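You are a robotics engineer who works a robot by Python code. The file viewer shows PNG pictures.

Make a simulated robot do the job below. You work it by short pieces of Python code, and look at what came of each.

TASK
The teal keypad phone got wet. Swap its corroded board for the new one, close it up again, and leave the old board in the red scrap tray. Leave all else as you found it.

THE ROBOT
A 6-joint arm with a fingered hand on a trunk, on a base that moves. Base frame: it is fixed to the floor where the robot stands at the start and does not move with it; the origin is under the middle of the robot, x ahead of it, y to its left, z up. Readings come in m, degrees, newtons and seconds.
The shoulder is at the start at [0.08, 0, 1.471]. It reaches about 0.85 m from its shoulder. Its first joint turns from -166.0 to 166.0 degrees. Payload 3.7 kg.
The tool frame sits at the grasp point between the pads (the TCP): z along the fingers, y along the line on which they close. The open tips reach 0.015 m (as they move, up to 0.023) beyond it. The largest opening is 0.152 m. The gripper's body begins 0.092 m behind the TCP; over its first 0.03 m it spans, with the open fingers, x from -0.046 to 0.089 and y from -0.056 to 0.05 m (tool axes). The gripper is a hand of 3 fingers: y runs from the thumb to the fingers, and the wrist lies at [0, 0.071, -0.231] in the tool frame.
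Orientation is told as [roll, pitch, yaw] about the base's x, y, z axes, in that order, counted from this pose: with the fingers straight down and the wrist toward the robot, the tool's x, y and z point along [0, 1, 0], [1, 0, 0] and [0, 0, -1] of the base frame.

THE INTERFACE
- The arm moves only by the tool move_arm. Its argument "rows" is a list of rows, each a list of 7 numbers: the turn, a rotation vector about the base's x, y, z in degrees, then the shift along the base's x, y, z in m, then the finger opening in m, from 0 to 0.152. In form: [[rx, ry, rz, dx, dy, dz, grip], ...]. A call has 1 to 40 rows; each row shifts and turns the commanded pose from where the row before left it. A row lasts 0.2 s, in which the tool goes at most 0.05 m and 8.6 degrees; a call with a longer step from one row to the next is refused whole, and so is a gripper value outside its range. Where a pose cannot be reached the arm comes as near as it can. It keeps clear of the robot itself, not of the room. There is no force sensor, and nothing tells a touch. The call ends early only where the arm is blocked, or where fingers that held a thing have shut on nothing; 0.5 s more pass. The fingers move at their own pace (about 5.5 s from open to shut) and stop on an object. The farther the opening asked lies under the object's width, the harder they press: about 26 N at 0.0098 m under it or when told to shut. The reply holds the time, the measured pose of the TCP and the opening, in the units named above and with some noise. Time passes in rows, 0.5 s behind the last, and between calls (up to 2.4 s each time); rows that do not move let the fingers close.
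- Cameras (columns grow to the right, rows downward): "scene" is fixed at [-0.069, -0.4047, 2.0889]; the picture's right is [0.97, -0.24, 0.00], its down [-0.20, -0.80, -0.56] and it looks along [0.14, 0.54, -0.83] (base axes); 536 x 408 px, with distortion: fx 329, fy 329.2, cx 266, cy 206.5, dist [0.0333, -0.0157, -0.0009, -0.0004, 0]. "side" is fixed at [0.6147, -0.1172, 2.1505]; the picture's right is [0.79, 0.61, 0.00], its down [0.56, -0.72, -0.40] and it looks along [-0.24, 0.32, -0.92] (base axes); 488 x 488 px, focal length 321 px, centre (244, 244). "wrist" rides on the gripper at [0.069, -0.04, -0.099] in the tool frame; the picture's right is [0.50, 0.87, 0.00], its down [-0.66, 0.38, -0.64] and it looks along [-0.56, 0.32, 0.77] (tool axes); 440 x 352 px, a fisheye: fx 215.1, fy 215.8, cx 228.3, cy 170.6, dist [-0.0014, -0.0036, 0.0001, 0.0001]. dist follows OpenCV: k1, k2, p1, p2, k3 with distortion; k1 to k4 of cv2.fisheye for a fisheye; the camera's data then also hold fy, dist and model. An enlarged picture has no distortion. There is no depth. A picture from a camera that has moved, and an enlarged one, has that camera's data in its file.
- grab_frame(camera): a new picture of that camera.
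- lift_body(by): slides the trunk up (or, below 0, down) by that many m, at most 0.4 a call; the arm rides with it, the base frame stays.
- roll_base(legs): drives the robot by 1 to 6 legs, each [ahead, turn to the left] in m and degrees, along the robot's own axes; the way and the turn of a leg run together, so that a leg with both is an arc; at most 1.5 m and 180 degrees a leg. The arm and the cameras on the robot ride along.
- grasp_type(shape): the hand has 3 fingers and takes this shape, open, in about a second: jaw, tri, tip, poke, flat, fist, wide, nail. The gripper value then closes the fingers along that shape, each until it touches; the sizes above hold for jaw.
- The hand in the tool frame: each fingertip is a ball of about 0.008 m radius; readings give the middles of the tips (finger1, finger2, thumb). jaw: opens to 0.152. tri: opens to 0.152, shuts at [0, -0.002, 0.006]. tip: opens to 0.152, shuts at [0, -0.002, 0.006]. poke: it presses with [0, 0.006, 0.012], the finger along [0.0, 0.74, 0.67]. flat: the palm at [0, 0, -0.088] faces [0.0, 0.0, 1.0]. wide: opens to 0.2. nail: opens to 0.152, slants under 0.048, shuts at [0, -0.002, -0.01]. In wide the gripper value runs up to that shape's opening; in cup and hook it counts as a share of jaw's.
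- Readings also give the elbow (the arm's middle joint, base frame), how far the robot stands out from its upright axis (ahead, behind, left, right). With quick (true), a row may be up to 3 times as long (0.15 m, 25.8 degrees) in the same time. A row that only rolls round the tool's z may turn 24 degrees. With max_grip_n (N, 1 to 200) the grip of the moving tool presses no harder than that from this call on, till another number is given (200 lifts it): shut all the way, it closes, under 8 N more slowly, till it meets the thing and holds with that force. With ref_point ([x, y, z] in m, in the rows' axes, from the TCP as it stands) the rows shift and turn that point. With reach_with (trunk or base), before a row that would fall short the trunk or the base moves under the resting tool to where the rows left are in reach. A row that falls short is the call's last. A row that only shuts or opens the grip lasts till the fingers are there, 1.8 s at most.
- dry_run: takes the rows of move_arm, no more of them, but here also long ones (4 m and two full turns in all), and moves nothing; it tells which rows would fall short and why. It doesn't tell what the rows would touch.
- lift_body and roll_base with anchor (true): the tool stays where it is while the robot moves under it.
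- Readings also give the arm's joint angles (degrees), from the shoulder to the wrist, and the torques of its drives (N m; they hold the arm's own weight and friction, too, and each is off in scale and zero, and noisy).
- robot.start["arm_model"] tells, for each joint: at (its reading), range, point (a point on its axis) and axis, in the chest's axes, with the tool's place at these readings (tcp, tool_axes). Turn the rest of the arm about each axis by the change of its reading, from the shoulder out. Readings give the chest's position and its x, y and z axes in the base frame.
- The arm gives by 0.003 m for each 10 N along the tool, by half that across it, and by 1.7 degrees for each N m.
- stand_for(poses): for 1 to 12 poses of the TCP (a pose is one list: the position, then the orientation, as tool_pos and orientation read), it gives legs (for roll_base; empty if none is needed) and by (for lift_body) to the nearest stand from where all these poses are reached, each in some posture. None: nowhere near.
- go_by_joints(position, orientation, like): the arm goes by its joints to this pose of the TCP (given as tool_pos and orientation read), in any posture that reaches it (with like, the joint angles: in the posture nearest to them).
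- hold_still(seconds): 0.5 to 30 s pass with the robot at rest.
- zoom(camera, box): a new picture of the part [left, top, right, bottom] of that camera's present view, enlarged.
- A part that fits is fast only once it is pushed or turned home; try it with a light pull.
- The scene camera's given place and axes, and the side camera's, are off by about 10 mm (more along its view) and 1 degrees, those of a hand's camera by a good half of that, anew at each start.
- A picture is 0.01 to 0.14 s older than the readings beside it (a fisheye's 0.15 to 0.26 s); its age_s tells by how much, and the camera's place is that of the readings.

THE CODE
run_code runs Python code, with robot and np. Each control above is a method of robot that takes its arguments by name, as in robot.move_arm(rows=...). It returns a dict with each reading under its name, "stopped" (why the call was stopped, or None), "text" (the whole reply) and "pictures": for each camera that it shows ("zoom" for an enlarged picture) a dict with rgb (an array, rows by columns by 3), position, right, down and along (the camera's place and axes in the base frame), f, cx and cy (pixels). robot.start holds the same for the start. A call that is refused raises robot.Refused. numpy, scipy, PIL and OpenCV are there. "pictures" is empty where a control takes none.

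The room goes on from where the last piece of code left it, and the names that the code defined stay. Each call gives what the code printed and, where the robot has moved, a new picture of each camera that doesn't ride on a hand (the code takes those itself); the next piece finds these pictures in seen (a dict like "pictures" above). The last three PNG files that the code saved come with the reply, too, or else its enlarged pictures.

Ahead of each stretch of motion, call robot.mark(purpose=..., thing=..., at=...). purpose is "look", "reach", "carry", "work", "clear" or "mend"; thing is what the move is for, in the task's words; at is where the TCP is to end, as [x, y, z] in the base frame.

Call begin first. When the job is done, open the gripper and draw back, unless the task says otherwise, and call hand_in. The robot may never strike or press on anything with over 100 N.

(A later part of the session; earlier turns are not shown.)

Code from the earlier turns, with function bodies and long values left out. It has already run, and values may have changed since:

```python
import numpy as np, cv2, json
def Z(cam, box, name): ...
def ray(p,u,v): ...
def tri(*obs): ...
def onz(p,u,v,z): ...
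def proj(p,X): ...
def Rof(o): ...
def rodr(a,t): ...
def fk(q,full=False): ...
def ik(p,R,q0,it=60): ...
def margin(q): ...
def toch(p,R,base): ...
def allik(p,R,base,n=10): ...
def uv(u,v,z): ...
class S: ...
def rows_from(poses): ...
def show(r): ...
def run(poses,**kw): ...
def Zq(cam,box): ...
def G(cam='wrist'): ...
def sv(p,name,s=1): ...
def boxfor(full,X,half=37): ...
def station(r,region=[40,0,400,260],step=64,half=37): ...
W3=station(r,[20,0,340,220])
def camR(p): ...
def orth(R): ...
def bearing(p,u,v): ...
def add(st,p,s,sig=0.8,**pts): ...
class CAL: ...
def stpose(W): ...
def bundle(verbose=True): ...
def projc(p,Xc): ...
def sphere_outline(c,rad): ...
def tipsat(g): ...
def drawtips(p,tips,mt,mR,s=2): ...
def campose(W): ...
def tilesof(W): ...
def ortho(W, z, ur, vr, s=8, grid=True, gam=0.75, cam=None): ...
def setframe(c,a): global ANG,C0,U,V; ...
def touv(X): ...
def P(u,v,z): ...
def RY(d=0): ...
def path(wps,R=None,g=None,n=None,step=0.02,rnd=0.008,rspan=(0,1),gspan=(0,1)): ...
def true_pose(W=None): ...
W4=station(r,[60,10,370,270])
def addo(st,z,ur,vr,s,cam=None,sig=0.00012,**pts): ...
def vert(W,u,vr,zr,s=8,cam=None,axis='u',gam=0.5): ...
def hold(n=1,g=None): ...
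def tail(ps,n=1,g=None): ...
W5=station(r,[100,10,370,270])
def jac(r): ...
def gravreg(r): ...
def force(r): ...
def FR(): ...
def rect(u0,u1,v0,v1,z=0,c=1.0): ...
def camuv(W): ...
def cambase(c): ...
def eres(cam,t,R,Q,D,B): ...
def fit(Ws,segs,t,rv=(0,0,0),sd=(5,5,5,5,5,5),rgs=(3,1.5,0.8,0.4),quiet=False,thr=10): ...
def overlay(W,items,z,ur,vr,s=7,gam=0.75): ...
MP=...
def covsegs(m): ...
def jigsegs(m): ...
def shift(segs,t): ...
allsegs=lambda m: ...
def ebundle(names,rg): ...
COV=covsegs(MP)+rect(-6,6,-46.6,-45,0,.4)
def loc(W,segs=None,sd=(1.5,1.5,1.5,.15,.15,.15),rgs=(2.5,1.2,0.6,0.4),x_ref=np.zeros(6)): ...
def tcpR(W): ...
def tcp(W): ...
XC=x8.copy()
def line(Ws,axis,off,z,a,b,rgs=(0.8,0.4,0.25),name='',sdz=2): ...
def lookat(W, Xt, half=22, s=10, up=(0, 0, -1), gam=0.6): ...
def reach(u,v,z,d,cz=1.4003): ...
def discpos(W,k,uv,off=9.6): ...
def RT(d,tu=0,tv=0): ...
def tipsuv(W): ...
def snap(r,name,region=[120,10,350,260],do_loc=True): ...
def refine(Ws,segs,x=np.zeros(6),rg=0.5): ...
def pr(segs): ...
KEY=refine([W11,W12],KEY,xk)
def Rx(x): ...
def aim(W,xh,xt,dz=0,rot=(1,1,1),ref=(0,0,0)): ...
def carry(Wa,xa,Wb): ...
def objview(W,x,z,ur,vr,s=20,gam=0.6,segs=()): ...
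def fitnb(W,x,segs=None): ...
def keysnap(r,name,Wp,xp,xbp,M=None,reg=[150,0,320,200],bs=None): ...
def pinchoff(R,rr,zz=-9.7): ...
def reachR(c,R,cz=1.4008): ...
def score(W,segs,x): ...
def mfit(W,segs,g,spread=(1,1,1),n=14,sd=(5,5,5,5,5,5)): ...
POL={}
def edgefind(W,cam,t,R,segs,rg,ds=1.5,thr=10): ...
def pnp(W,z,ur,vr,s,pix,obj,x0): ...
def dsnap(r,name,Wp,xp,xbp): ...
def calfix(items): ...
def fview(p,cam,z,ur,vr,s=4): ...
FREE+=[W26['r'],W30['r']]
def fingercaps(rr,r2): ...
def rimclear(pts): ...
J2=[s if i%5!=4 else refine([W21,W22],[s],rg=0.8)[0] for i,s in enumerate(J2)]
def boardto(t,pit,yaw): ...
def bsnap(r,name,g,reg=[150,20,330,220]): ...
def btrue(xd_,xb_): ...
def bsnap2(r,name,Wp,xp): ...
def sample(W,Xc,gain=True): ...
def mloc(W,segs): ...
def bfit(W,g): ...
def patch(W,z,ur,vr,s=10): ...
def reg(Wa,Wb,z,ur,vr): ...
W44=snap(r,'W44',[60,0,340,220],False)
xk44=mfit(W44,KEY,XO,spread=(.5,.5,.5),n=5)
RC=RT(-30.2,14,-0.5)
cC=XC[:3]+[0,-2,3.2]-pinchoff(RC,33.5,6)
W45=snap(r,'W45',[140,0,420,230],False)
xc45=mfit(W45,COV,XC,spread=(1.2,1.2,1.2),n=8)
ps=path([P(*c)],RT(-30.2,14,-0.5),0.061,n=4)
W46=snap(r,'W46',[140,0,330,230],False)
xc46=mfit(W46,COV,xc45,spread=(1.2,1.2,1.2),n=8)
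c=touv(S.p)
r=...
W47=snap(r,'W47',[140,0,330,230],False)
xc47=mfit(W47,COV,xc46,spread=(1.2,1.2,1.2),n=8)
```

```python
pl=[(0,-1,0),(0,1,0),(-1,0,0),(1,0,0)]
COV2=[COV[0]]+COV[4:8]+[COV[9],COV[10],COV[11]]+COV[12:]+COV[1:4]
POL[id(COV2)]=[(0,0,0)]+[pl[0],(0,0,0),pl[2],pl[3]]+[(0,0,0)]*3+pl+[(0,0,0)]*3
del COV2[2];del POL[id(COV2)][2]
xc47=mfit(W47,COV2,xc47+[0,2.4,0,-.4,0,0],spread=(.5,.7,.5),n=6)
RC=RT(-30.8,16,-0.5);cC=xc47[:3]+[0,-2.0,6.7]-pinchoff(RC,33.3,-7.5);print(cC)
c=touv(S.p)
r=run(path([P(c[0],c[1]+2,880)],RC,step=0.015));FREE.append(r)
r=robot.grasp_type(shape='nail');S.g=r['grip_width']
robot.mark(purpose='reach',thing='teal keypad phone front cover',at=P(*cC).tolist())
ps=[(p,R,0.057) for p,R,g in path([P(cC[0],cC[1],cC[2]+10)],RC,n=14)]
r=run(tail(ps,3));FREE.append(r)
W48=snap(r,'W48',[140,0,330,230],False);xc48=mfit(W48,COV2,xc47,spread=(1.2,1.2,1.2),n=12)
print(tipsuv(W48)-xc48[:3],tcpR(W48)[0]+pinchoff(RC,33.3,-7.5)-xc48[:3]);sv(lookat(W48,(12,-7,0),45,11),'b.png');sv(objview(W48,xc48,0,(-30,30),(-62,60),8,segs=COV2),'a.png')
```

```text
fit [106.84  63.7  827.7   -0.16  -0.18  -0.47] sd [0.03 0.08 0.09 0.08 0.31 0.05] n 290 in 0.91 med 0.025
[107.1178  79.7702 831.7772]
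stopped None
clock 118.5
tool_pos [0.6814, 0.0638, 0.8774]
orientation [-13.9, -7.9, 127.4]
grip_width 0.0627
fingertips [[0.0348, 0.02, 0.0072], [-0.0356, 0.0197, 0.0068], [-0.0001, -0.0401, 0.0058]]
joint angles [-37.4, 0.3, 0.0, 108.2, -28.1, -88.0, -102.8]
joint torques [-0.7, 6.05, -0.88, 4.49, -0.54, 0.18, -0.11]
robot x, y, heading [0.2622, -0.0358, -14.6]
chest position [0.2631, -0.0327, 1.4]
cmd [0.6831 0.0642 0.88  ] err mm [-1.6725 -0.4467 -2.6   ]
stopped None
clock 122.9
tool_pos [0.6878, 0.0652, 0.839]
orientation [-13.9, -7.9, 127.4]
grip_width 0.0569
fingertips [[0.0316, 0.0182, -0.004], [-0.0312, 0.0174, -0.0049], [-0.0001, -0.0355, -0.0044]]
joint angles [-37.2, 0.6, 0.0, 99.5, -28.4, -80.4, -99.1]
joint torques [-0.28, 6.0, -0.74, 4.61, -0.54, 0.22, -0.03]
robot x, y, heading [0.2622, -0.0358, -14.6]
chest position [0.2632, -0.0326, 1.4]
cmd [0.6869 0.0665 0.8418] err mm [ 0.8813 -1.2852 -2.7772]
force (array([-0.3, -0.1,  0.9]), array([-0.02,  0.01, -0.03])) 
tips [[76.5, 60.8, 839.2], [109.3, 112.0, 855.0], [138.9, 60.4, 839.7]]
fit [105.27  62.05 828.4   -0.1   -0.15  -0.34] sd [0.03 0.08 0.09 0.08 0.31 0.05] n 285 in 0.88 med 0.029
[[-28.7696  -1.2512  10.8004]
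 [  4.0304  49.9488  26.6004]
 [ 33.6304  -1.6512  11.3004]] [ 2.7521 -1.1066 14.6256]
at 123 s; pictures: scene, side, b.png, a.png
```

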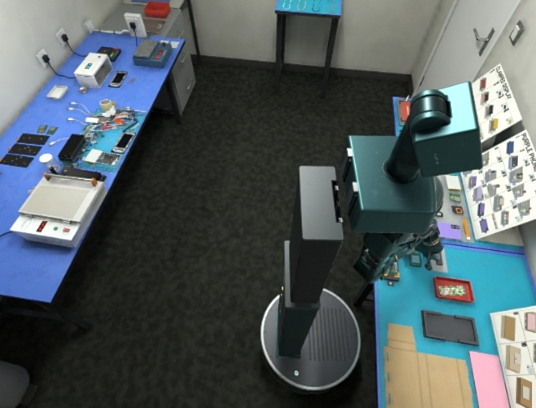

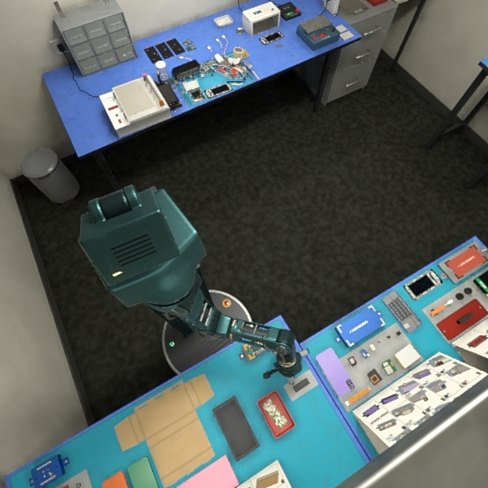

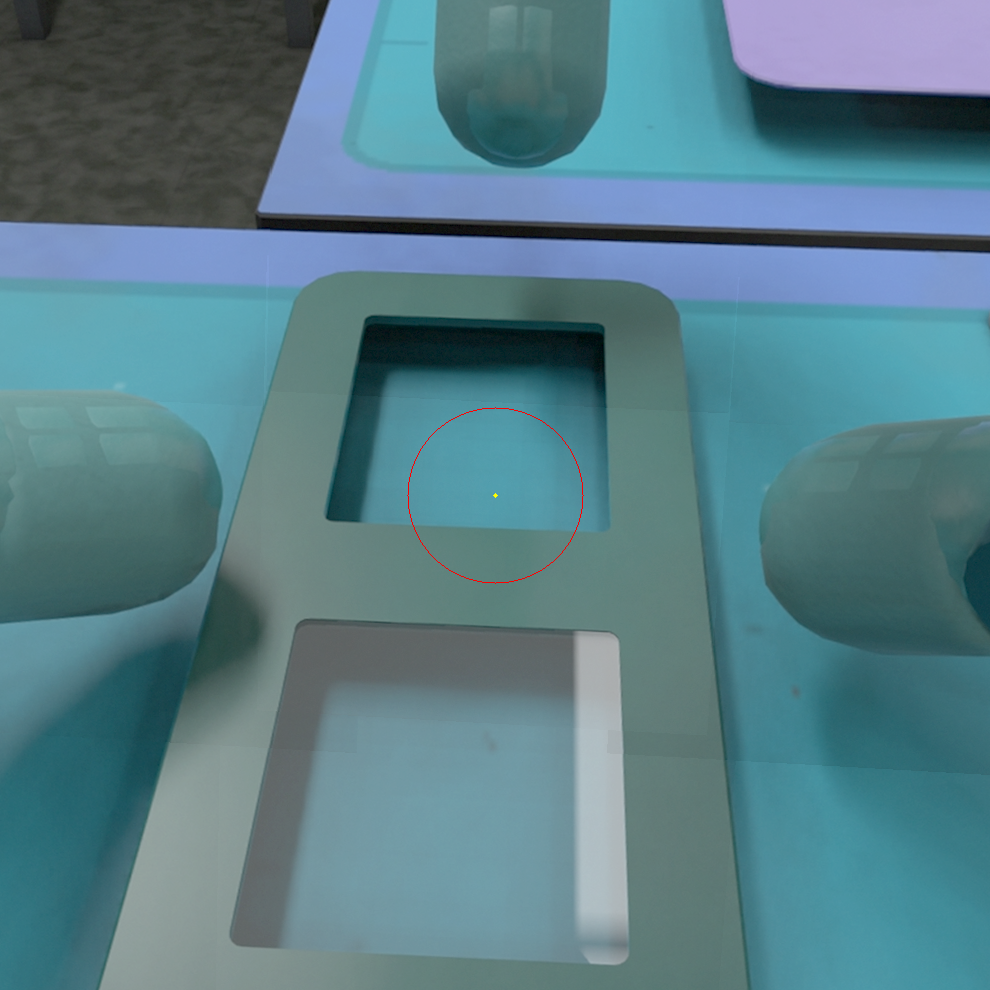

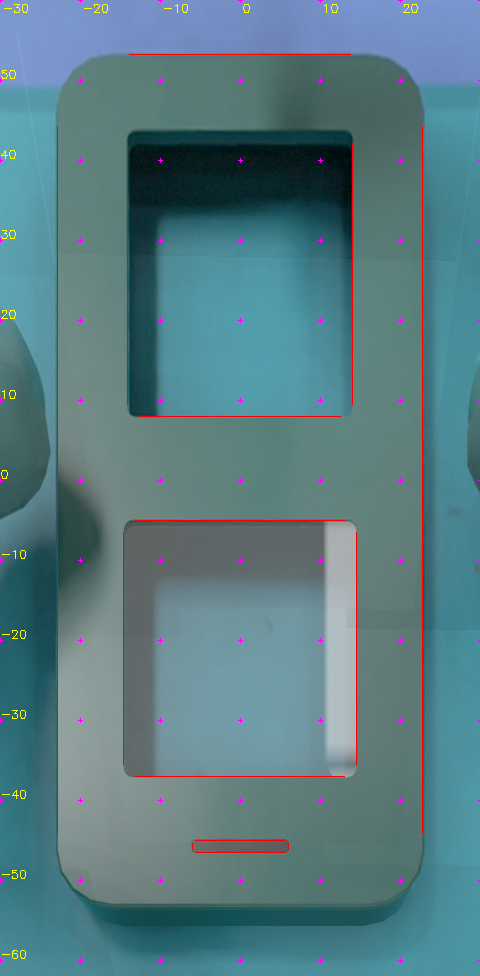

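```python
c0=touv(S.p);c=c0+[-2.4,-1.2,-7.4]
ps=[(P(c0[0]-1.8,c0[1]-0.8,c0[2]-0.8),RC,0.057),(P(c[0],c[1],c0[2]-3),RC,0.057),(P(c[0],c[1],c0[2]-5.7),RC,0.057)]+[(P(*c),RC,g) for g in (0.057,0.057,0.053,0.049,0.045,0.041,0.041,0.041)]
r=run(ps,max_grip_n=10)
W49=snap(r,'W49',[140,0,330,230],False);xc49=mfit(W49,COV2,xc48,spread=(1.2,1.2,1.2),n=12)
print(tipsuv(W49)-xc49[:3]);sv(lookat(W49,(12,-7,0),45,11),'b.png');sv(objview(W49,xc49,0,(-30,30),(-62,60),8,segs=COV2),'a.png')
```

```text
stopped None
clock 125.9
tool_pos [0.6848, 0.0652, 0.8316]
orientation [-13.9, -7.9, 127.4]
grip_width 0.0463
fingertips [[0.029, 0.0164, -0.0069], [-0.0197, 0.0117, -0.0114], [0.0001, -0.0337, -0.0057]]
joint angles [-37.6, 0.1, 0.0, 98.4, -28.7, -79.2, -97.9]
joint torques [-0.08, 5.55, -0.78, 4.18, -0.48, 0.24, -0.06]
robot x, y, heading [0.2622, -0.0358, -14.6]
chest position [0.2631, -0.0326, 1.4]
cmd [0.6842 0.0663 0.8344] err mm [ 0.5588 -1.1092 -2.7772]
force (array([ 0.3,  0.1, -0.7]), array([0.02, 0.06, 0.02])) 
tips [[76.7, 62.4, 834.7], [105.7, 99.0, 850.1], [134.6, 61.9, 833.7]]
fit [105.68  63.57 828.68  -0.1    0.6   -0.04] sd [0.03 0.08 0.08 0.07 0.29 0.06] n 282 in 0.84 med 0.043
[[-28.9783  -1.1732   6.0159]
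 [  0.0217  35.4268  21.4159]
 [ 28.9217  -1.6732   5.0159]]
at 126 s; pictures: scene, side, b.png, a.png
```

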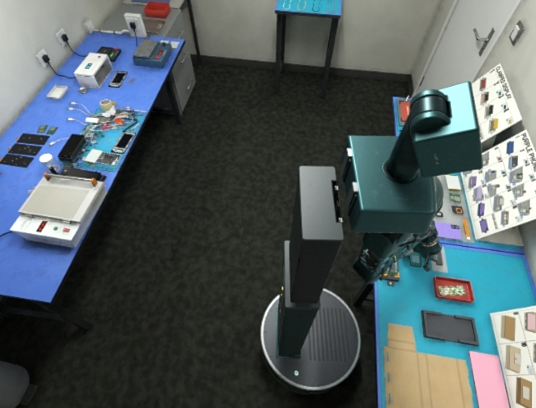

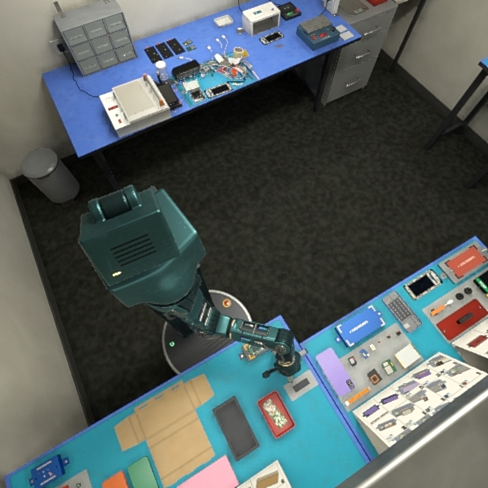

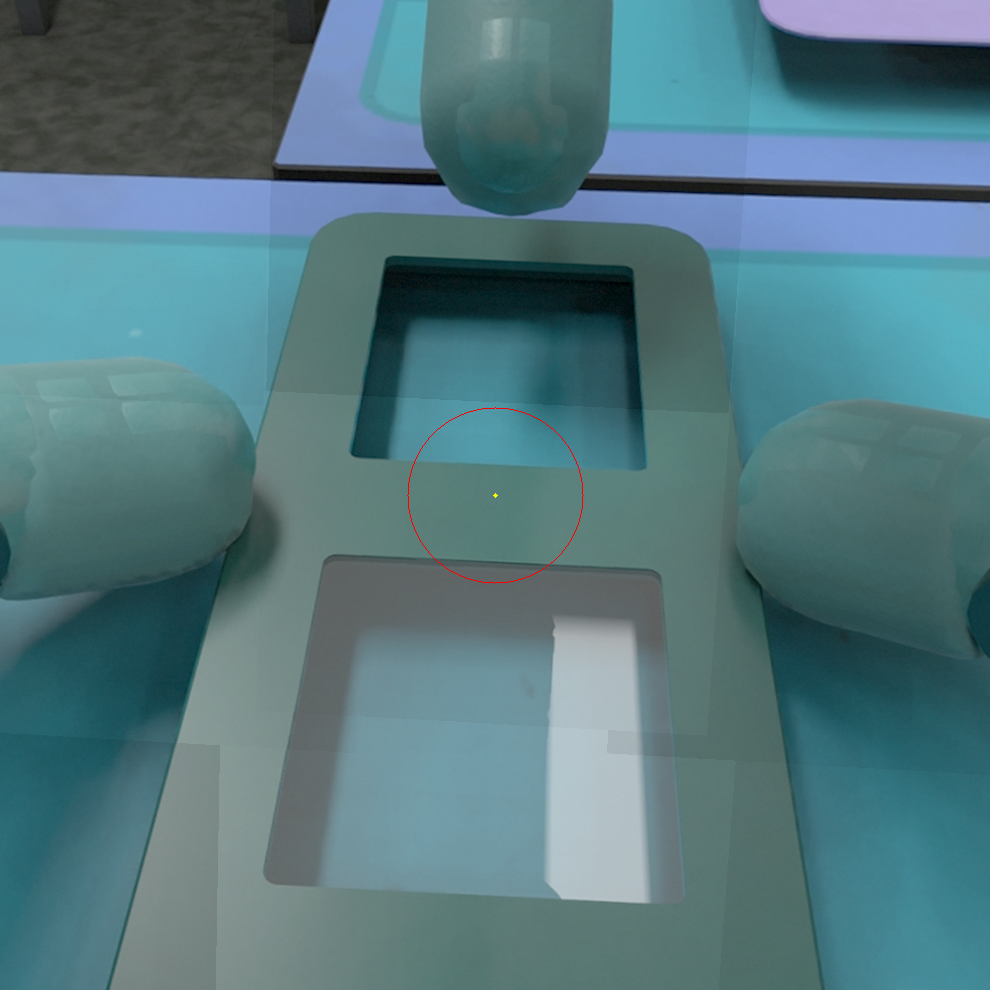

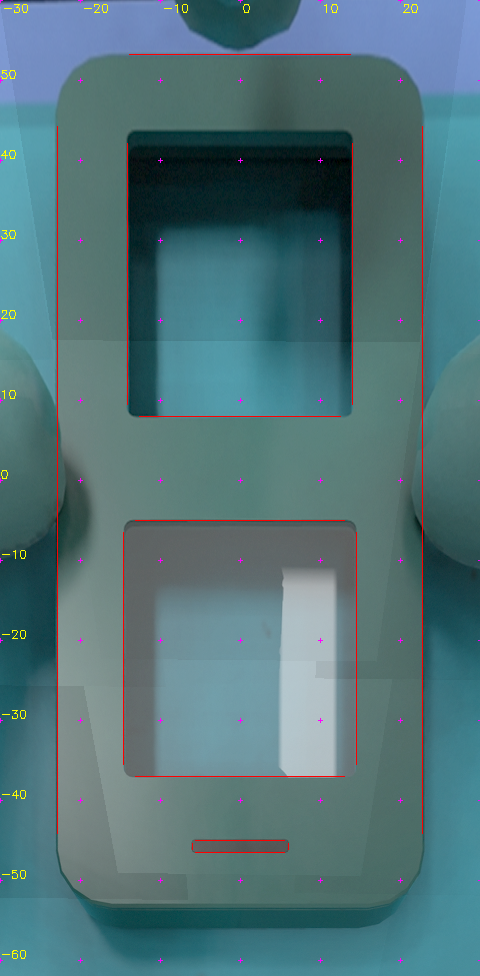

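```python
c=touv(S.p)
robot.mark(purpose='carry',thing='teal keypad phone front cover',at=P(0,16,857).tolist())
r=run(tail([(P(c[0],c[1],c[2]+dz),S.R,S.g) for dz in (1,3.5,8,13,16)],3));FREE.append(r)
def csnap(r,name,Wp,xp,jig=True,g=None):
    W=snap(r,name,[140,0,330,230],False)
    if jig:mloc(W,J2)
    g0=carry(Wp,xp,W);x=mfit(W,COV2,g0 if g is None else g,spread=(1.,1.2,1.2),n=12);print('in-hand change',np.round(x-g0,2));return W,x
W50,xc50=csnap(r,'W50',W49,xc49,False)
sv(W50['full'],'b.png',2);sv(objview(W50,xc50,0,(-30,30),(-62,60),8,segs=COV2),'a.png')
```

```text
stopped None
clock 127.6
tool_pos [0.6851, 0.0664, 0.8472]
orientation [-13.9, -7.9, 127.5]
grip_width 0.0463
fingertips [[0.0285, 0.0161, -0.0066], [-0.0197, 0.0117, -0.0114], [0.0001, -0.0337, -0.0057]]
joint angles [-37.6, 0.2, 0.0, 101.8, -28.4, -82.2, -99.6]
joint torques [-0.09, 5.88, -0.79, 4.13, -0.53, 0.27, -0.02]
robot x, y, heading [0.2622, -0.0358, -14.6]
chest position [0.2631, -0.0326, 1.4]
cmd [0.6842 0.0663 0.8504] err mm [ 0.8588  0.0908 -3.1772]
force (array([ 0.7,  0.4, -0.9]), array([-0.03,  0.07, -0.02])) 
tips [[76.4, 61.8, 851.5], [104.8, 98.1, 867.1], [133.8, 61.1, 850.6]]
fit [104.8   62.57 845.71   0.8    0.7    0.19] sd [0.04 0.1  0.1  0.09 0.3  0.06] n 275 in 0.83 med 0.052
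in-hand change [-0.07 -0.12  0.06  0.86  0.1   0.15]
at 128 s; pictures: scene, side, b.png, a.png
```

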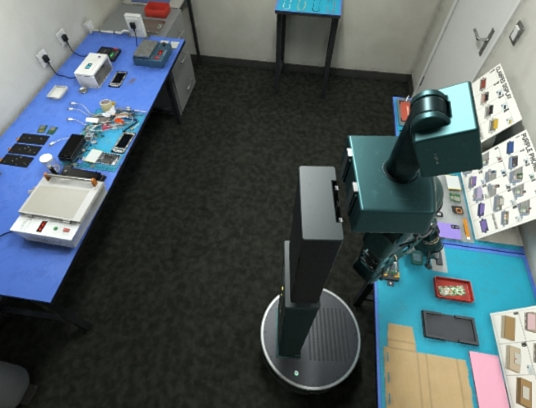

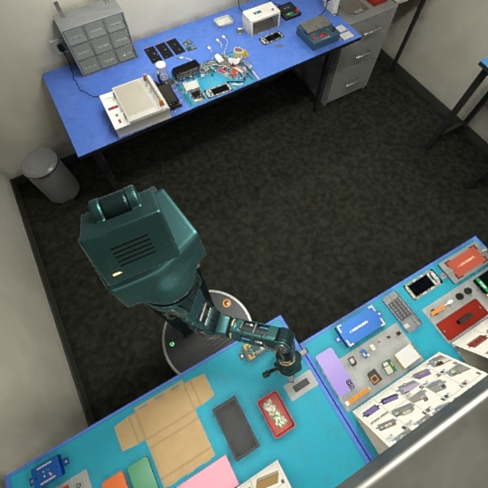

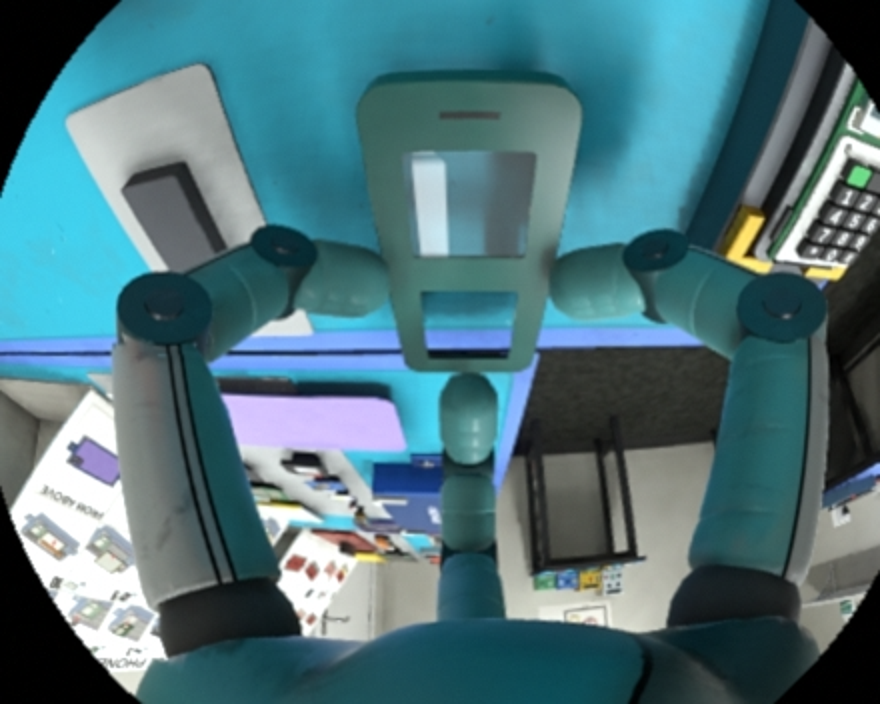

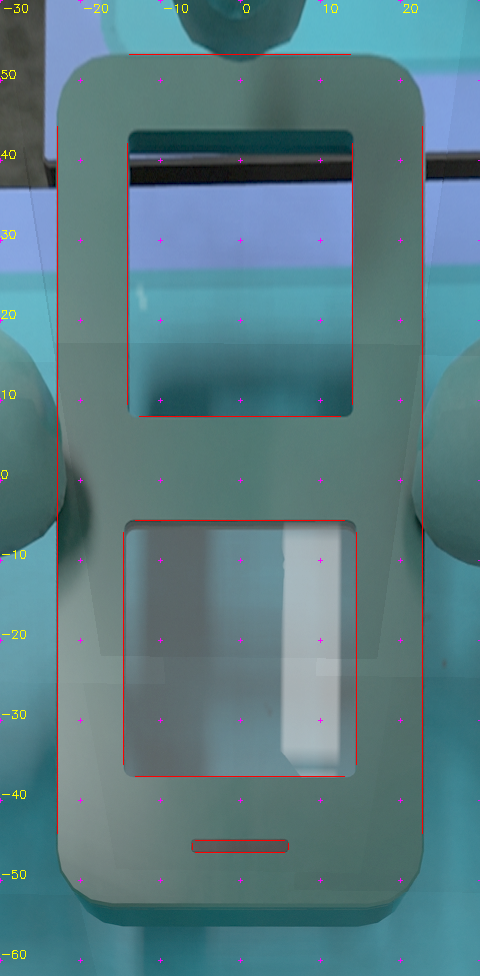

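```python
for W in (W3,W4,W5):fit(W,COV2,(0,-.2,852.8),rgs=(.6,.3))
XT=np.array([-0.13,-0.29,852.78,0,0,0.1])
W50['cmd']=(tcpR(W50)[0]+[0,0,0.7],W50['cmd'][1])
c,R=aim(W50,xc50,XT,7)
r=run(tail(path([P(92,70,876),P(c[0]+12,c[1]+6,882),P(c[0],c[1],875),P(*c)],R,step=0.018),3));FREE.append(r)
W51,xc51=csnap(r,'W51',W50,xc50)
c,R=aim(W51,xc51,XT,3.5)
sv(lookat(W51,(18,-10,3),55,9),'b.png');sv(overlay(W51,[(J2,np.zeros(6)),(COV2,xc51)],850,(-40,40),(-75,80),6),'a.png')
```

```text
fit [ -0.03  -0.19 852.83   0.09  -0.53   0.01] sd [0.05 0.08 0.24 0.22 0.37 0.06] n 294 in 0.96 med 0.014
fit [ -0.05  -0.12 852.62   0.07   0.09   0.03] sd [0.04 0.07 0.17 0.14 0.32 0.05] n 294 in 0.94 med 0.022
fit [ -0.02  -0.15 852.76  -0.04   0.25   0.  ] sd [0.03 0.08 0.14 0.13 0.32 0.05] n 278 in 0.95 med 0.033
aim: shift [-104.95  -62.81   13.84] turn [-0.8  -0.7  -0.09] part [-104.93  -62.86    7.07]
stopped None
clock 130.7
tool_pos [0.5642, 0.0511, 0.863]
orientation [-13.5, -6.7, 127.3]
grip_width 0.0463
fingertips [[0.0285, 0.0161, -0.0066], [-0.0197, 0.0117, -0.0114], [0.0001, -0.0337, -0.0057]]
joint angles [-49.1, -18.6, 0.0, 122.1, -32.7, -89.5, -90.9]
joint torques [0.11, 0.67, -0.71, 4.3, -0.55, 0.21, -0.06]
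robot x, y, heading [0.2622, -0.0358, -14.6]
chest position [0.2631, -0.0326, 1.4]
cmd [0.5636 0.0497 0.8643] err mm [ 0.6412  1.4092 -1.3418]
force (array([-0. , -0.4,  0. ]), array([0.09, 0.03, 0.03])) 
tips [[-27.7, 1.1, 864.1], [0.6, 37.6, 879.4], [29.7, 0.2, 863.9]]
fit [  1.79  19.44 862.92  -0.07  -0.02   0.05] sd [0.08 0.07 0.11 0.09 0.14 0.04] n 84 in 0.98 med 0.019
  reading [  0.82  18.45 862.43] true tcp [ -0.16  17.46 861.95  13.63   6.83 -29.96] tips [[-28.7, 0.1, 863.6], [-0.4, 36.6, 879.0], [28.7, -0.8, 863.4]]
fit [ -0.2    0.71 858.09  -0.11  -0.15  -0.07] sd [0.03 0.09 0.09 0.08 0.29 0.06] n 284 in 0.83 med 0.03
in-hand change [ 0.02  0.03 -0.04  0.02 -0.11 -0.09]
aim: shift [ 0.03 -1.01 -1.77] turn [0.11 0.15 0.17] part [ 0.07 -1.   -5.31]
at 131 s; pictures: scene, side, b.png, a.png
```

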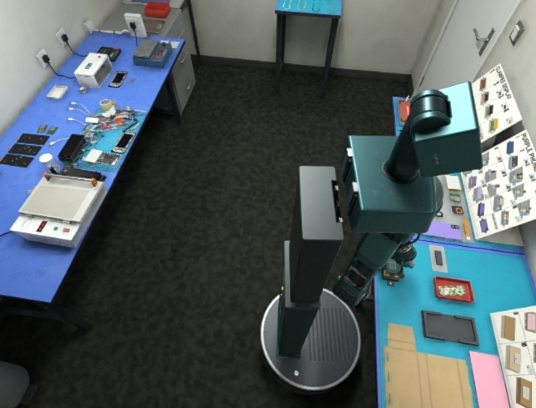

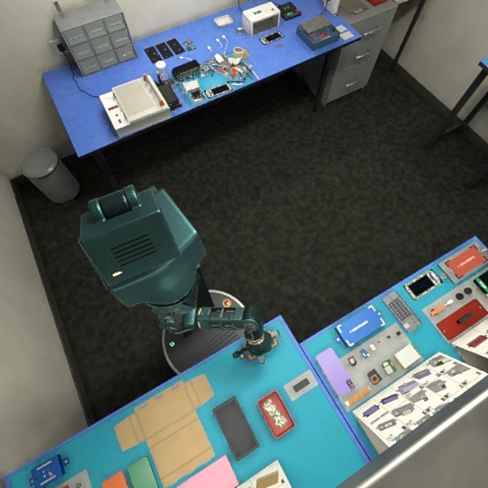

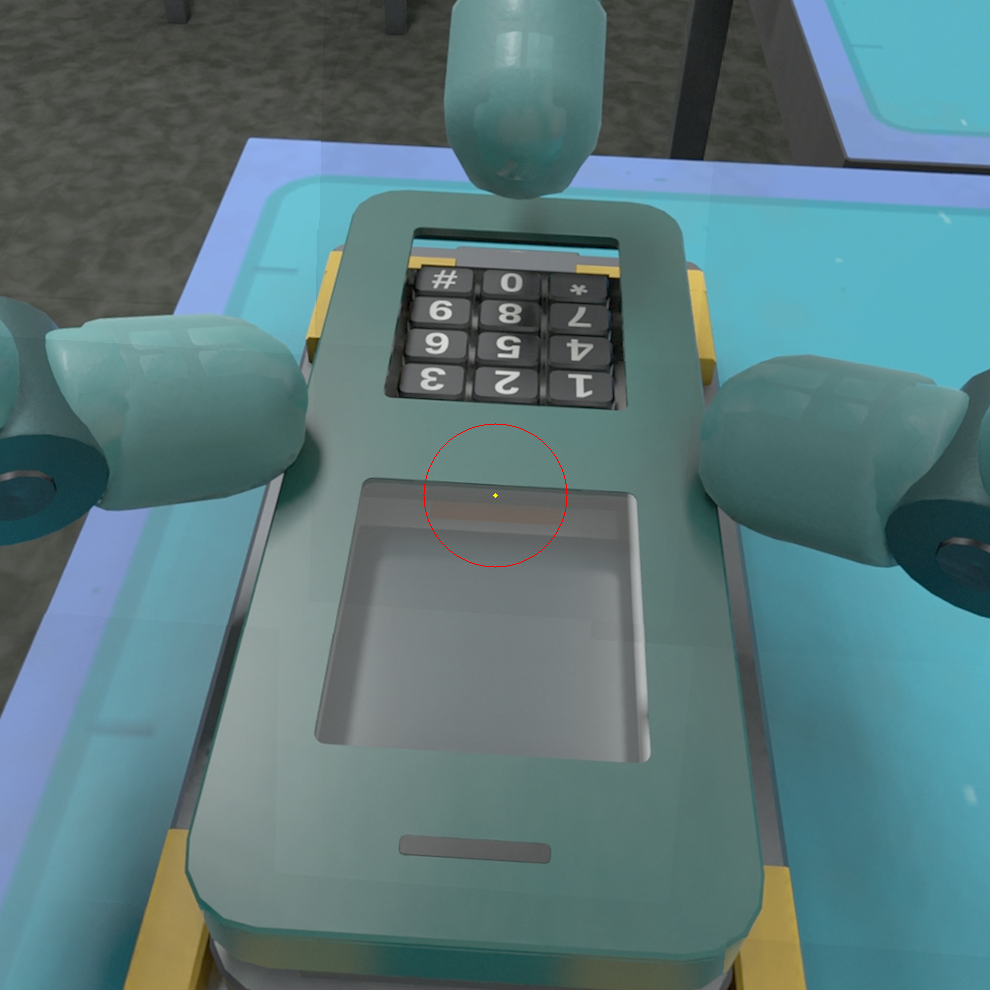

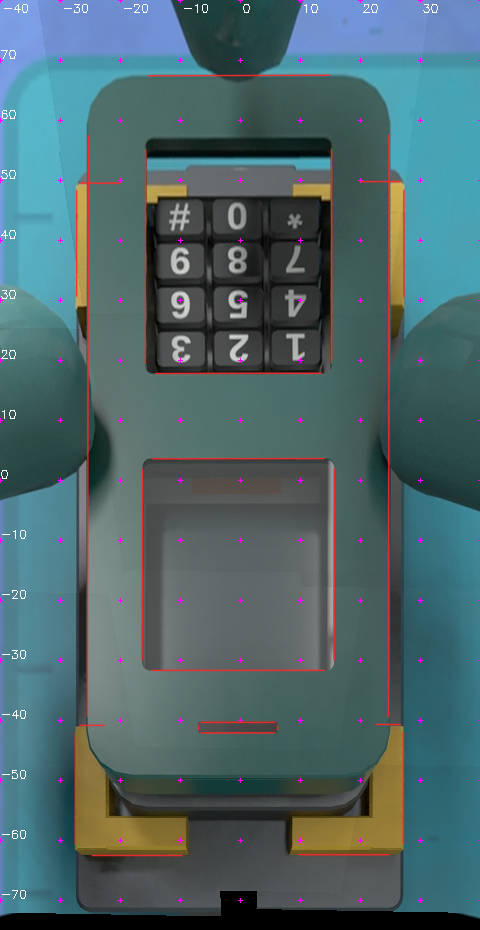

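```python
c,R=aim(W51,xc51,XT,2.8)
r=run(tail(path([P(*c)],R,n=3),3))
W52,xc52=csnap(r,'W52',W51,xc51)
c,R=aim(W52,xc52,XT,0)
sv(overlay(W52,[(J2,np.zeros(6)),(COV2,xc52)],853,(-36,36),(-72,66),7),'a.png')
```

```text
aim: shift [ 0.03 -1.01 -2.47] turn [0.11 0.15 0.17] part [ 0.07 -1.   -5.31]
stopped None
clock 132.0
tool_pos [0.5638, 0.0486, 0.8589]
orientation [-13.5, -6.7, 127.3]
grip_width 0.0461
fingertips [[0.029, 0.0172, -0.0052], [-0.0197, 0.0117, -0.0114], [0.0011, -0.0327, -0.0054]]
joint angles [-48.8, -18.9, 0.0, 121.8, -32.6, -88.8, -90.9]
joint torques [-0.27, 0.62, -0.82, 4.11, -0.63, 0.08, -0.09]
robot x, y, heading [0.2622, -0.0358, -14.6]
chest position [0.2632, -0.0326, 1.4]
cmd [0.5632 0.0487 0.8619] err mm [ 0.6058 -0.1477 -2.9671]
force (array([-0.2, -0.4, -0.2]), array([-0.01, -0.02, -0.01])) 
tips [[-29.1, -0.5, 859.5], [0.3, 35.6, 876.2], [28.1, -2.1, 860.3]]
fit [  0.77  16.98 858.53  -0.12  -0.     0.08] sd [0.07 0.06 0.1  0.09 0.14 0.04] n 86 in 0.98 med 0.021
  reading [  0.56  16.42 859.2 ] true tcp [  0.35  15.85 859.87  13.62   6.91 -29.99] tips [[-29.3, -1.0, 860.2], [0.2, 35.0, 876.9], [27.8, -2.7, 860.9]]
fit [ -0.48  -0.76 855.65  -0.2   -1.33   0.63] sd [0.03 0.09 0.09 0.08 0.31 0.05] n 286 in 0.84 med 0.037
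in-hand change [-0.78  0.13 -0.34 -0.13 -1.25  0.73]
aim: shift [ 0.61  0.45 -2.83] turn [ 0.2   1.33 -0.53] part [ 0.35  0.47 -2.87]
at 132 s; pictures: scene, side, a.png
```

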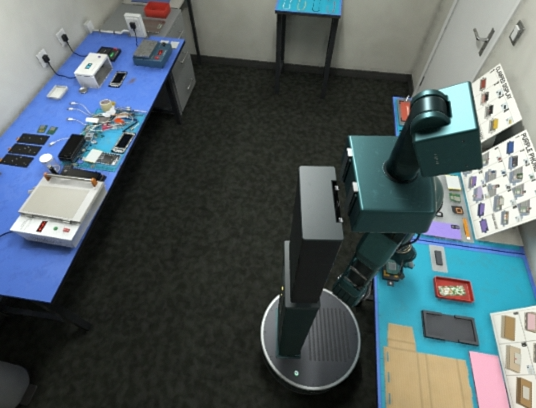

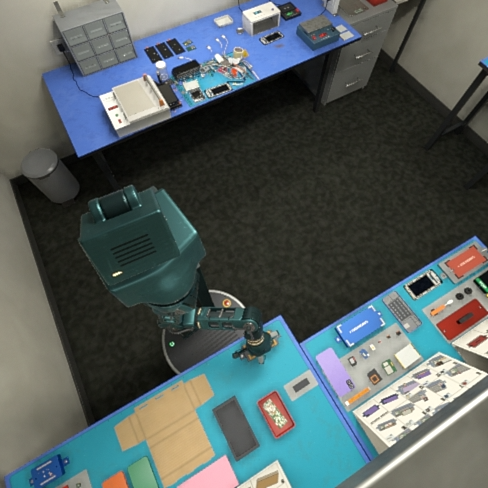

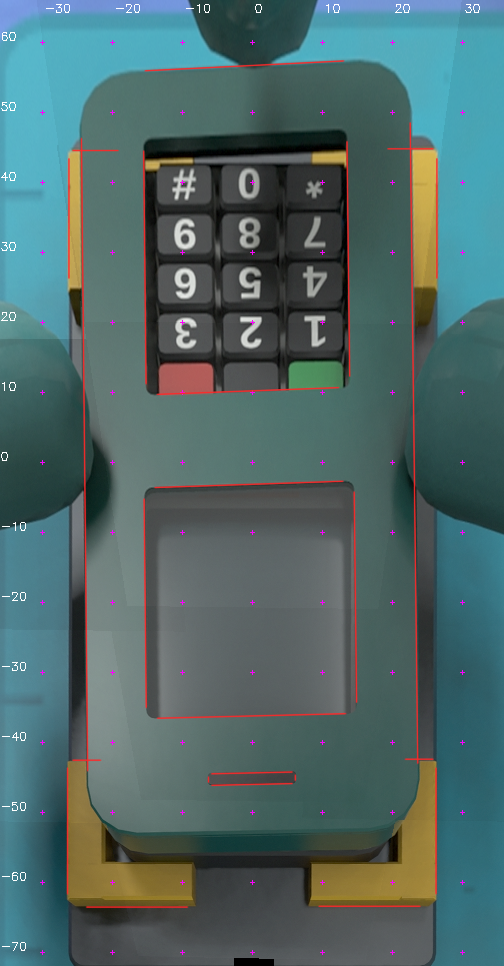

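```python
c,R=aim(W52,xc52,XT,-1.2,rot=(.8,.5,.6));c=c+[-0.2,-0.1,0]
robot.mark(purpose='work',thing='teal keypad phone front cover',at=P(*c).tolist())
c0=touv(S.p)
r=run(tail([(P(c[0],c[1],z),R,S.g) for z in (c0[2]-0.5,c0[2]-1.5,c0[2]-2.8,c[2])],3))
W53,xc53=csnap(r,'W53',W52,xc52)
aim(W53,xc53,XT,0)
sv(overlay(W53,[(J2,np.zeros(6)),(COV2,xc53)],853,(-36,36),(-72,66),7),'a.png')
```

```text
aim: shift [ 0.5   0.46 -4.03] turn [ 0.16  0.66 -0.32] part [ 0.35  0.47 -2.87]
stopped None
clock 133.5
tool_pos [0.5645, 0.0496, 0.8573]
orientation [-13.6, -7.6, 126.9]
grip_width 0.0461
fingertips [[0.029, 0.0172, -0.0052], [-0.0197, 0.0117, -0.0114], [0.0011, -0.0327, -0.0054]]
joint angles [-47.9, -18.7, 0.0, 121.2, -31.8, -88.4, -90.9]
joint torques [0.07, 0.43, -0.81, 3.5, -0.82, 0.08, -0.11]
robot x, y, heading [0.2622, -0.0358, -14.6]
chest position [0.2628, -0.0325, 1.4]
cmd [0.5636 0.049  0.8578] err mm [ 0.8953  0.6393 -0.5327]
force (array([ 1.1, -0.7, -2.5]), array([-0.01, -0.  ,  0.01])) 
tips [[-29.9, -0.8, 856.9], [0.0, 34.9, 873.4], [27.2, -2.9, 857.0]]
fit [ -1.02  15.29 855.75  -0.14  -0.01   0.07] sd [0.07 0.06 0.1  0.08 0.13 0.04] n 89 in 0.97 med 0.016
  reading [ -0.12  15.84 856.35] true tcp [  0.77  16.38 856.96  13.6    7.63 -30.49] tips [[-29.0, -0.2, 857.5], [0.9, 35.4, 874.1], [28.1, -2.4, 857.6]]
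fit [ -0.15  -0.22 852.77  -0.11  -0.29   0.1 ] sd [0.03 0.09 0.09 0.08 0.29 0.06] n 284 in 0.85 med 0.036
in-hand change [ 0.1  -0.03  0.12 -0.25  0.4  -0.02]
aim: shift [ 0.04 -0.07  0.03] turn [ 0.11  0.29 -0.  ] part [ 0.02 -0.07  0.01]
at 134 s; pictures: scene, side, a.png
```

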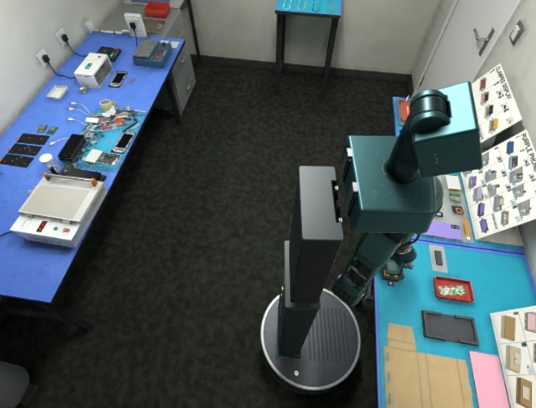

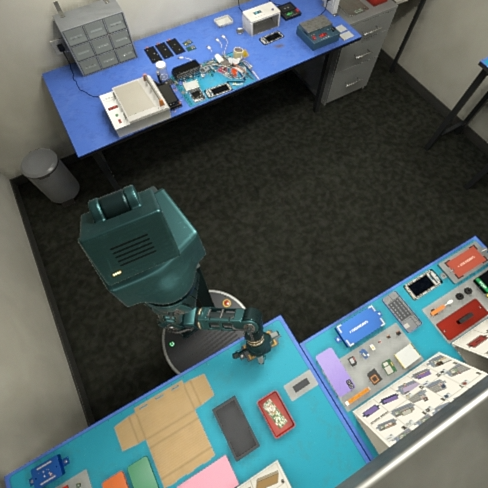

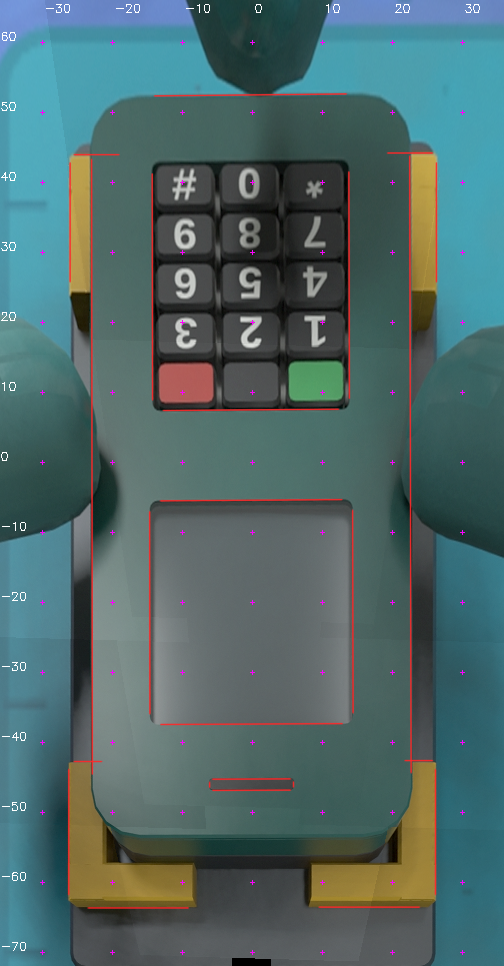

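```python
c=touv(S.p);z53=c[2]
r=run(tail([(P(c[0],c[1],c[2]-dz),S.R,S.g) for dz in (1.2,2.6,3.8)],3))
W54,xc54=csnap(r,'W54',W53,xc53,g=xc53)
sv(lookat(W54,(12,-7,0),45,11),'b.png')
```

```text
stopped None
clock 134.8
tool_pos [0.5646, 0.0496, 0.857]
orientation [-13.7, -7.5, 126.8]
grip_width 0.0462
fingertips [[0.029, 0.0172, -0.0052], [-0.0197, 0.0117, -0.0114], [0.0011, -0.0327, -0.0054]]
joint angles [-47.9, -18.7, 0.0, 121.1, -31.9, -88.2, -90.7]
joint torques [0.4, -1.28, -0.68, 1.5, -0.9, -0.35, -0.29]
robot x, y, heading [0.2622, -0.0358, -14.6]
chest position [0.2634, -0.0327, 1.4007]
cmd [0.5636 0.049  0.854 ] err mm [0.9953 0.6393 2.9673]
force (array([ 1.9, -1.8, -8.4]), array([-0.01,  0.  ,  0.01])) 
tips [[-29.1, 0.8, 857.8], [0.8, 36.4, 874.5], [28.0, -1.4, 858.0]]
fit [  0.55  18.42 858.04  -0.03  -0.01   0.08] sd [0.07 0.06 0.1  0.08 0.13 0.04] n 89 in 0.97 med 0.014
  reading [  0.72  17.4  857.36] true tcp [  0.88  16.39 856.68  13.7    7.58 -30.55] tips [[-29.0, -0.1, 857.2], [1.0, 35.4, 873.8], [28.2, -2.4, 857.3]]
fit [ -0.13  -0.22 852.76  -0.07  -0.28   0.13] sd [0.03 0.09 0.09 0.08 0.29 0.06] n 285 in 0.83 med 0.037
in-hand change [-0.08 -0.01  0.27 -0.01  0.1   0.09]
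at 135 s; pictures: scene, side, b.png
```

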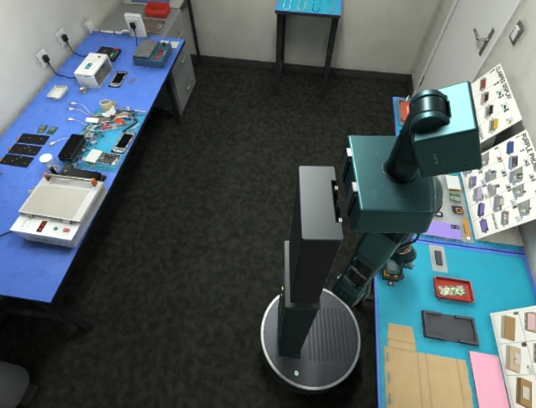

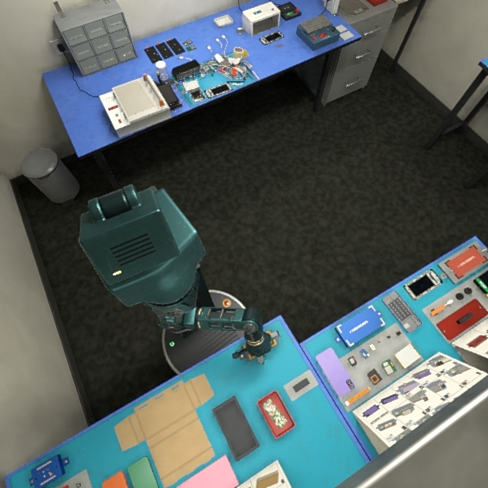

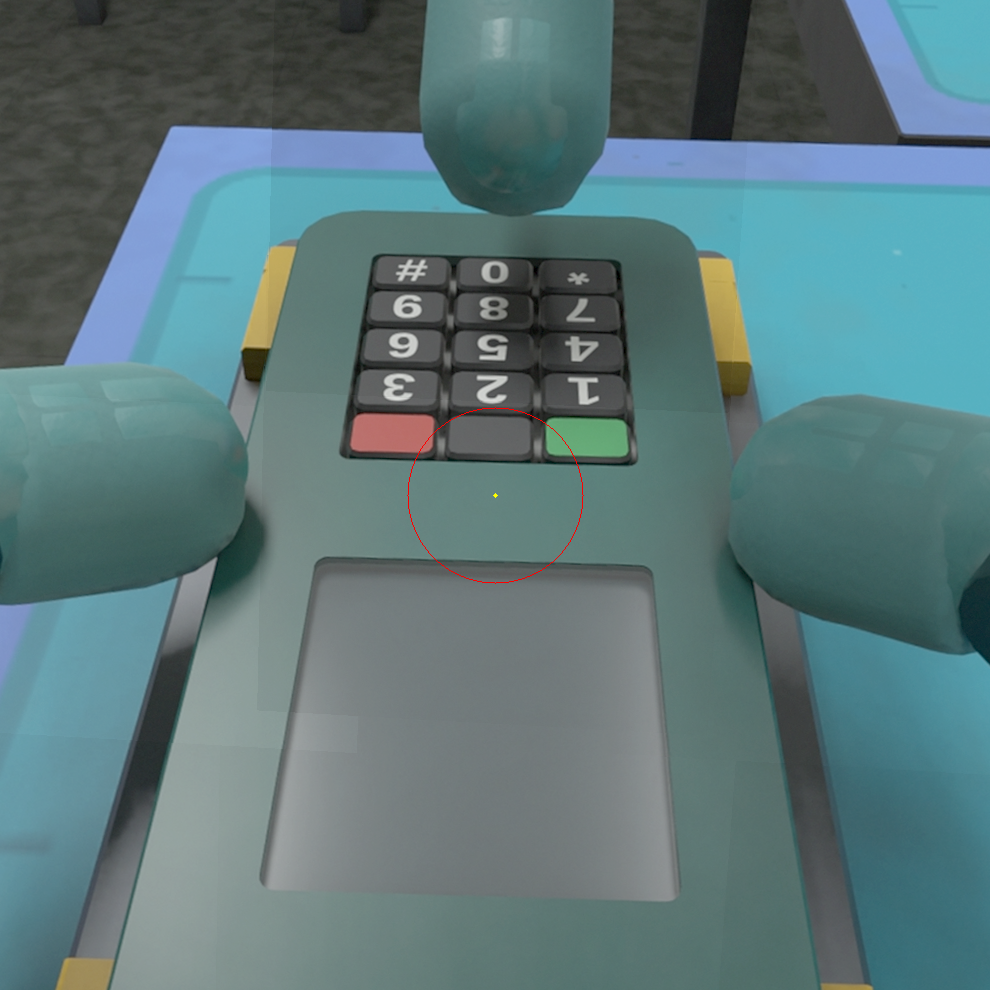

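```python
c=touv(S.p)
r=run(tail([(P(c[0],c[1],c[2]-dz),S.R,S.g) for dz in (1.5,3.2,4.5)],1));print('press',force(r))
r=run(tail([(P(c[0],c[1],z),S.R,S.g) for z in (852,856,859,860.6,861.6)],3))
W55,xc55=csnap(r,'W55',W54,xc54,g=xc54)
sv(overlay(W55,[(J2,np.zeros(6)),(COV2,xc55)],853,(-36,36),(-72,66),7),'a.png')
```

```text
stopped None
clock 135.7
tool_pos [0.5652, 0.0483, 0.855]
orientation [-13.8, -7.3, 126.6]
grip_width 0.0461
fingertips [[0.0289, 0.0168, -0.0071], [-0.0197, 0.0117, -0.0114], [0.0005, -0.0328, -0.0072]]
joint angles [-47.7, -18.7, 0.0, 120.4, -32.0, -87.5, -90.5]
joint torques [0.75, -3.07, -0.72, -0.33, -0.68, -0.7, -0.42]
robot x, y, heading [0.2622, -0.0358, -14.6]
chest position [0.2621, -0.0318, 1.4015]
cmd [0.5636 0.049  0.8495] err mm [ 1.5953 -0.6607  5.4673]
press (array([  1.9,  -2.4, -14. ]), array([0.08, 0.03, 0.01]))
stopped None
clock 137.4
tool_pos [0.5656, 0.0482, 0.8614]
orientation [-13.7, -7.4, 126.6]
grip_width 0.0458
fingertips [[0.0299, 0.0173, -0.0081], [-0.0177, 0.0091, -0.014], [0.0001, -0.032, -0.0094]]
joint angles [-47.6, -18.7, 0.0, 122.0, -31.8, -88.9, -91.3]
joint torques [-0.32, 2.29, -0.76, 4.49, -1.0, 0.56, -0.02]
robot x, y, heading [0.2622, -0.0358, -14.6]
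chest position [0.2624, -0.0328, 1.3999]
cmd [0.5636 0.049  0.8616] err mm [ 1.9953 -0.7607 -0.2   ]
force (array([ 2.4,  1. , -0.1]), array([-0.17, -0.01,  0.08])) 
tips [[-28.7, -2.4, 863.5], [3.1, 30.8, 879.3], [28.9, -3.3, 865.2]]
fit [  2.04  15.48 860.26  -0.07  -0.    -0.06] sd [0.08 0.06 0.11 0.09 0.14 0.04] n 86 in 0.97 med 0.016
  reading [  1.77  15.51 860.45] true tcp [  1.49  15.54 860.63  13.82   7.65 -30.63] tips [[-29.0, -2.4, 863.6], [2.8, 30.8, 879.5], [28.6, -3.3, 865.4]]
fit [ -0.41  -0.61 854.14  -0.8   -1.12   0.91] sd [0.05 0.13 0.14 0.1  0.42 0.08] n 225 in 0.59 med 0.121
in-hand change [-0.85  0.46 -2.52 -0.88 -0.84  0.89]
at 137 s; pictures: scene, side, a.png
```

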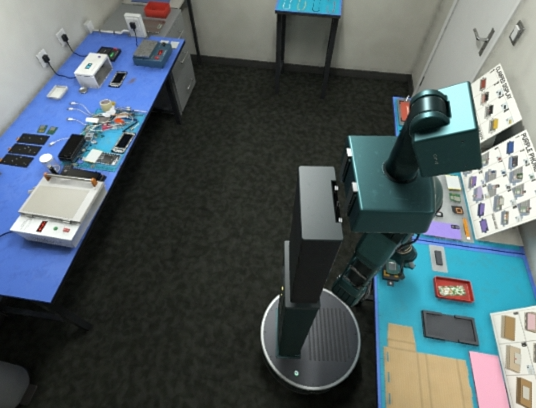

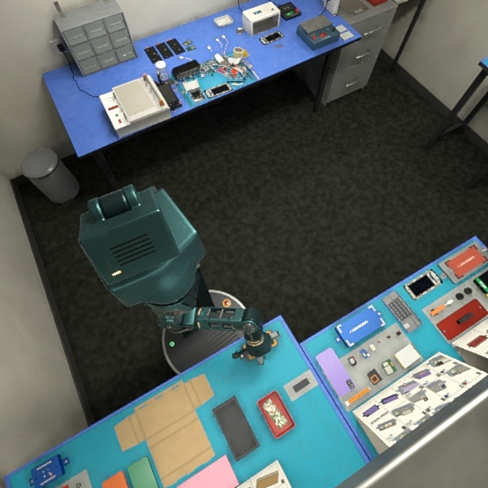

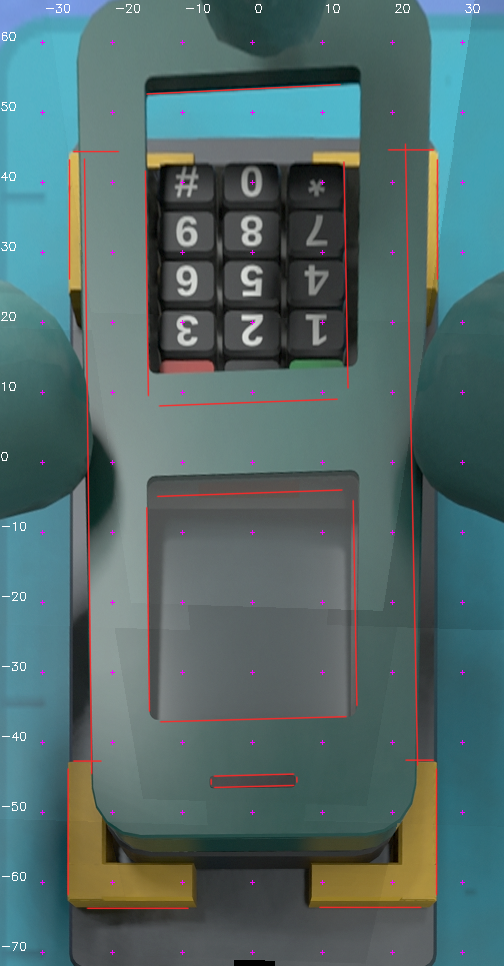

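```python
m=MP;CCn=[(-m['ku'],m['k1'],0),(m['ku'],m['k1'],0),(-m['ku'],m['k0'],0),(m['ku'],m['k0'],0),(-m['su'],m['s1'],0),(m['su'],m['s1'],0),(-m['su'],m['s0'],0),(m['su'],m['s0'],0)]
g=pnp(W55,853,(-36,36),(-72,66),7,[(145,77),(360,66),(149,373),(358,366),(147,477),(359,470),(150,719),(356,716)],CCn,xc54)
xc55=mfit(W55,COV2,g,spread=(.3,.3,.3),n=4)
KEY2=KEY[13:];xk55=fit(W55,KEY2,xk44[:3],xk44[3:],sd=(1,1,1,.5,.5,1),rgs=(.7,.4))
sv(lookat(W55,(18,-10,3),55,9),'b.png');sv(overlay(W55,[(COV2,xc55),(KEY2,xk55)],853,(-36,36),(-72,66),7),'a.png');sv(Zq('scene',[365,238,421,290]),'c.png',2)
for W in (W4,W5):
    mloc(W,J2);fit(W,COV2,(0,-.2,852.8),rgs=(.6,.3))
```

```text
pnp [  0.14  -0.07 856.89   4.56  -1.9   -0.13] 1.0327828983083
fit [  0.14  -0.45 857.22   4.31  -1.94  -0.17] sd [0.03 0.09 0.09 0.09 0.31 0.06] n 280 in 0.78 med 0.039
fit [ -0.14  -0.78 848.39   0.15   0.08   0.6 ] sd [0.28 0.67 0.5  0.48 0.42 0.49] n 26 in 0.69 med 0.064
fit [-10.89  -0.42 881.38  -0.06   0.09   0.04] sd [0.11 0.1  0.15 0.11 0.14 0.05] n 91 in 0.8 med 0.046
  reading [-11.03  -0.3  880.62] true tcp [-11.17  -0.19 879.87  -0.11   0.1    0.08] tips [[-37.3, -45.4, 873.6], [-37.3, 45.1, 873.7], [39.0, 0.3, 874.0]]
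fit [ -0.36  -0.07 852.66   0.15   0.06   0.02] sd [0.04 0.07 0.17 0.14 0.32 0.05] n 294 in 0.94 med 0.022
fit [-17.99  -0.04 853.65   0.08   0.02  -0.01] sd [0.06 0.07 0.13 0.11 0.14 0.05] n 88 in 0.83 med 0.037
  reading [-17.24   0.61 854.64] true tcp [-16.5    1.26 855.62  -0.11   0.24   0.25] tips [[-28.7, -20.0, 851.7], [-28.7, 22.2, 848.7], [28.5, 1.6, 849.5]]
fit [ -0.28  -0.11 852.93  -0.14   0.26   0.  ] sd [0.03 0.08 0.14 0.13 0.33 0.05] n 279 in 0.95 med 0.033
at 137 s; pictures: b.png, a.png, c.png
```

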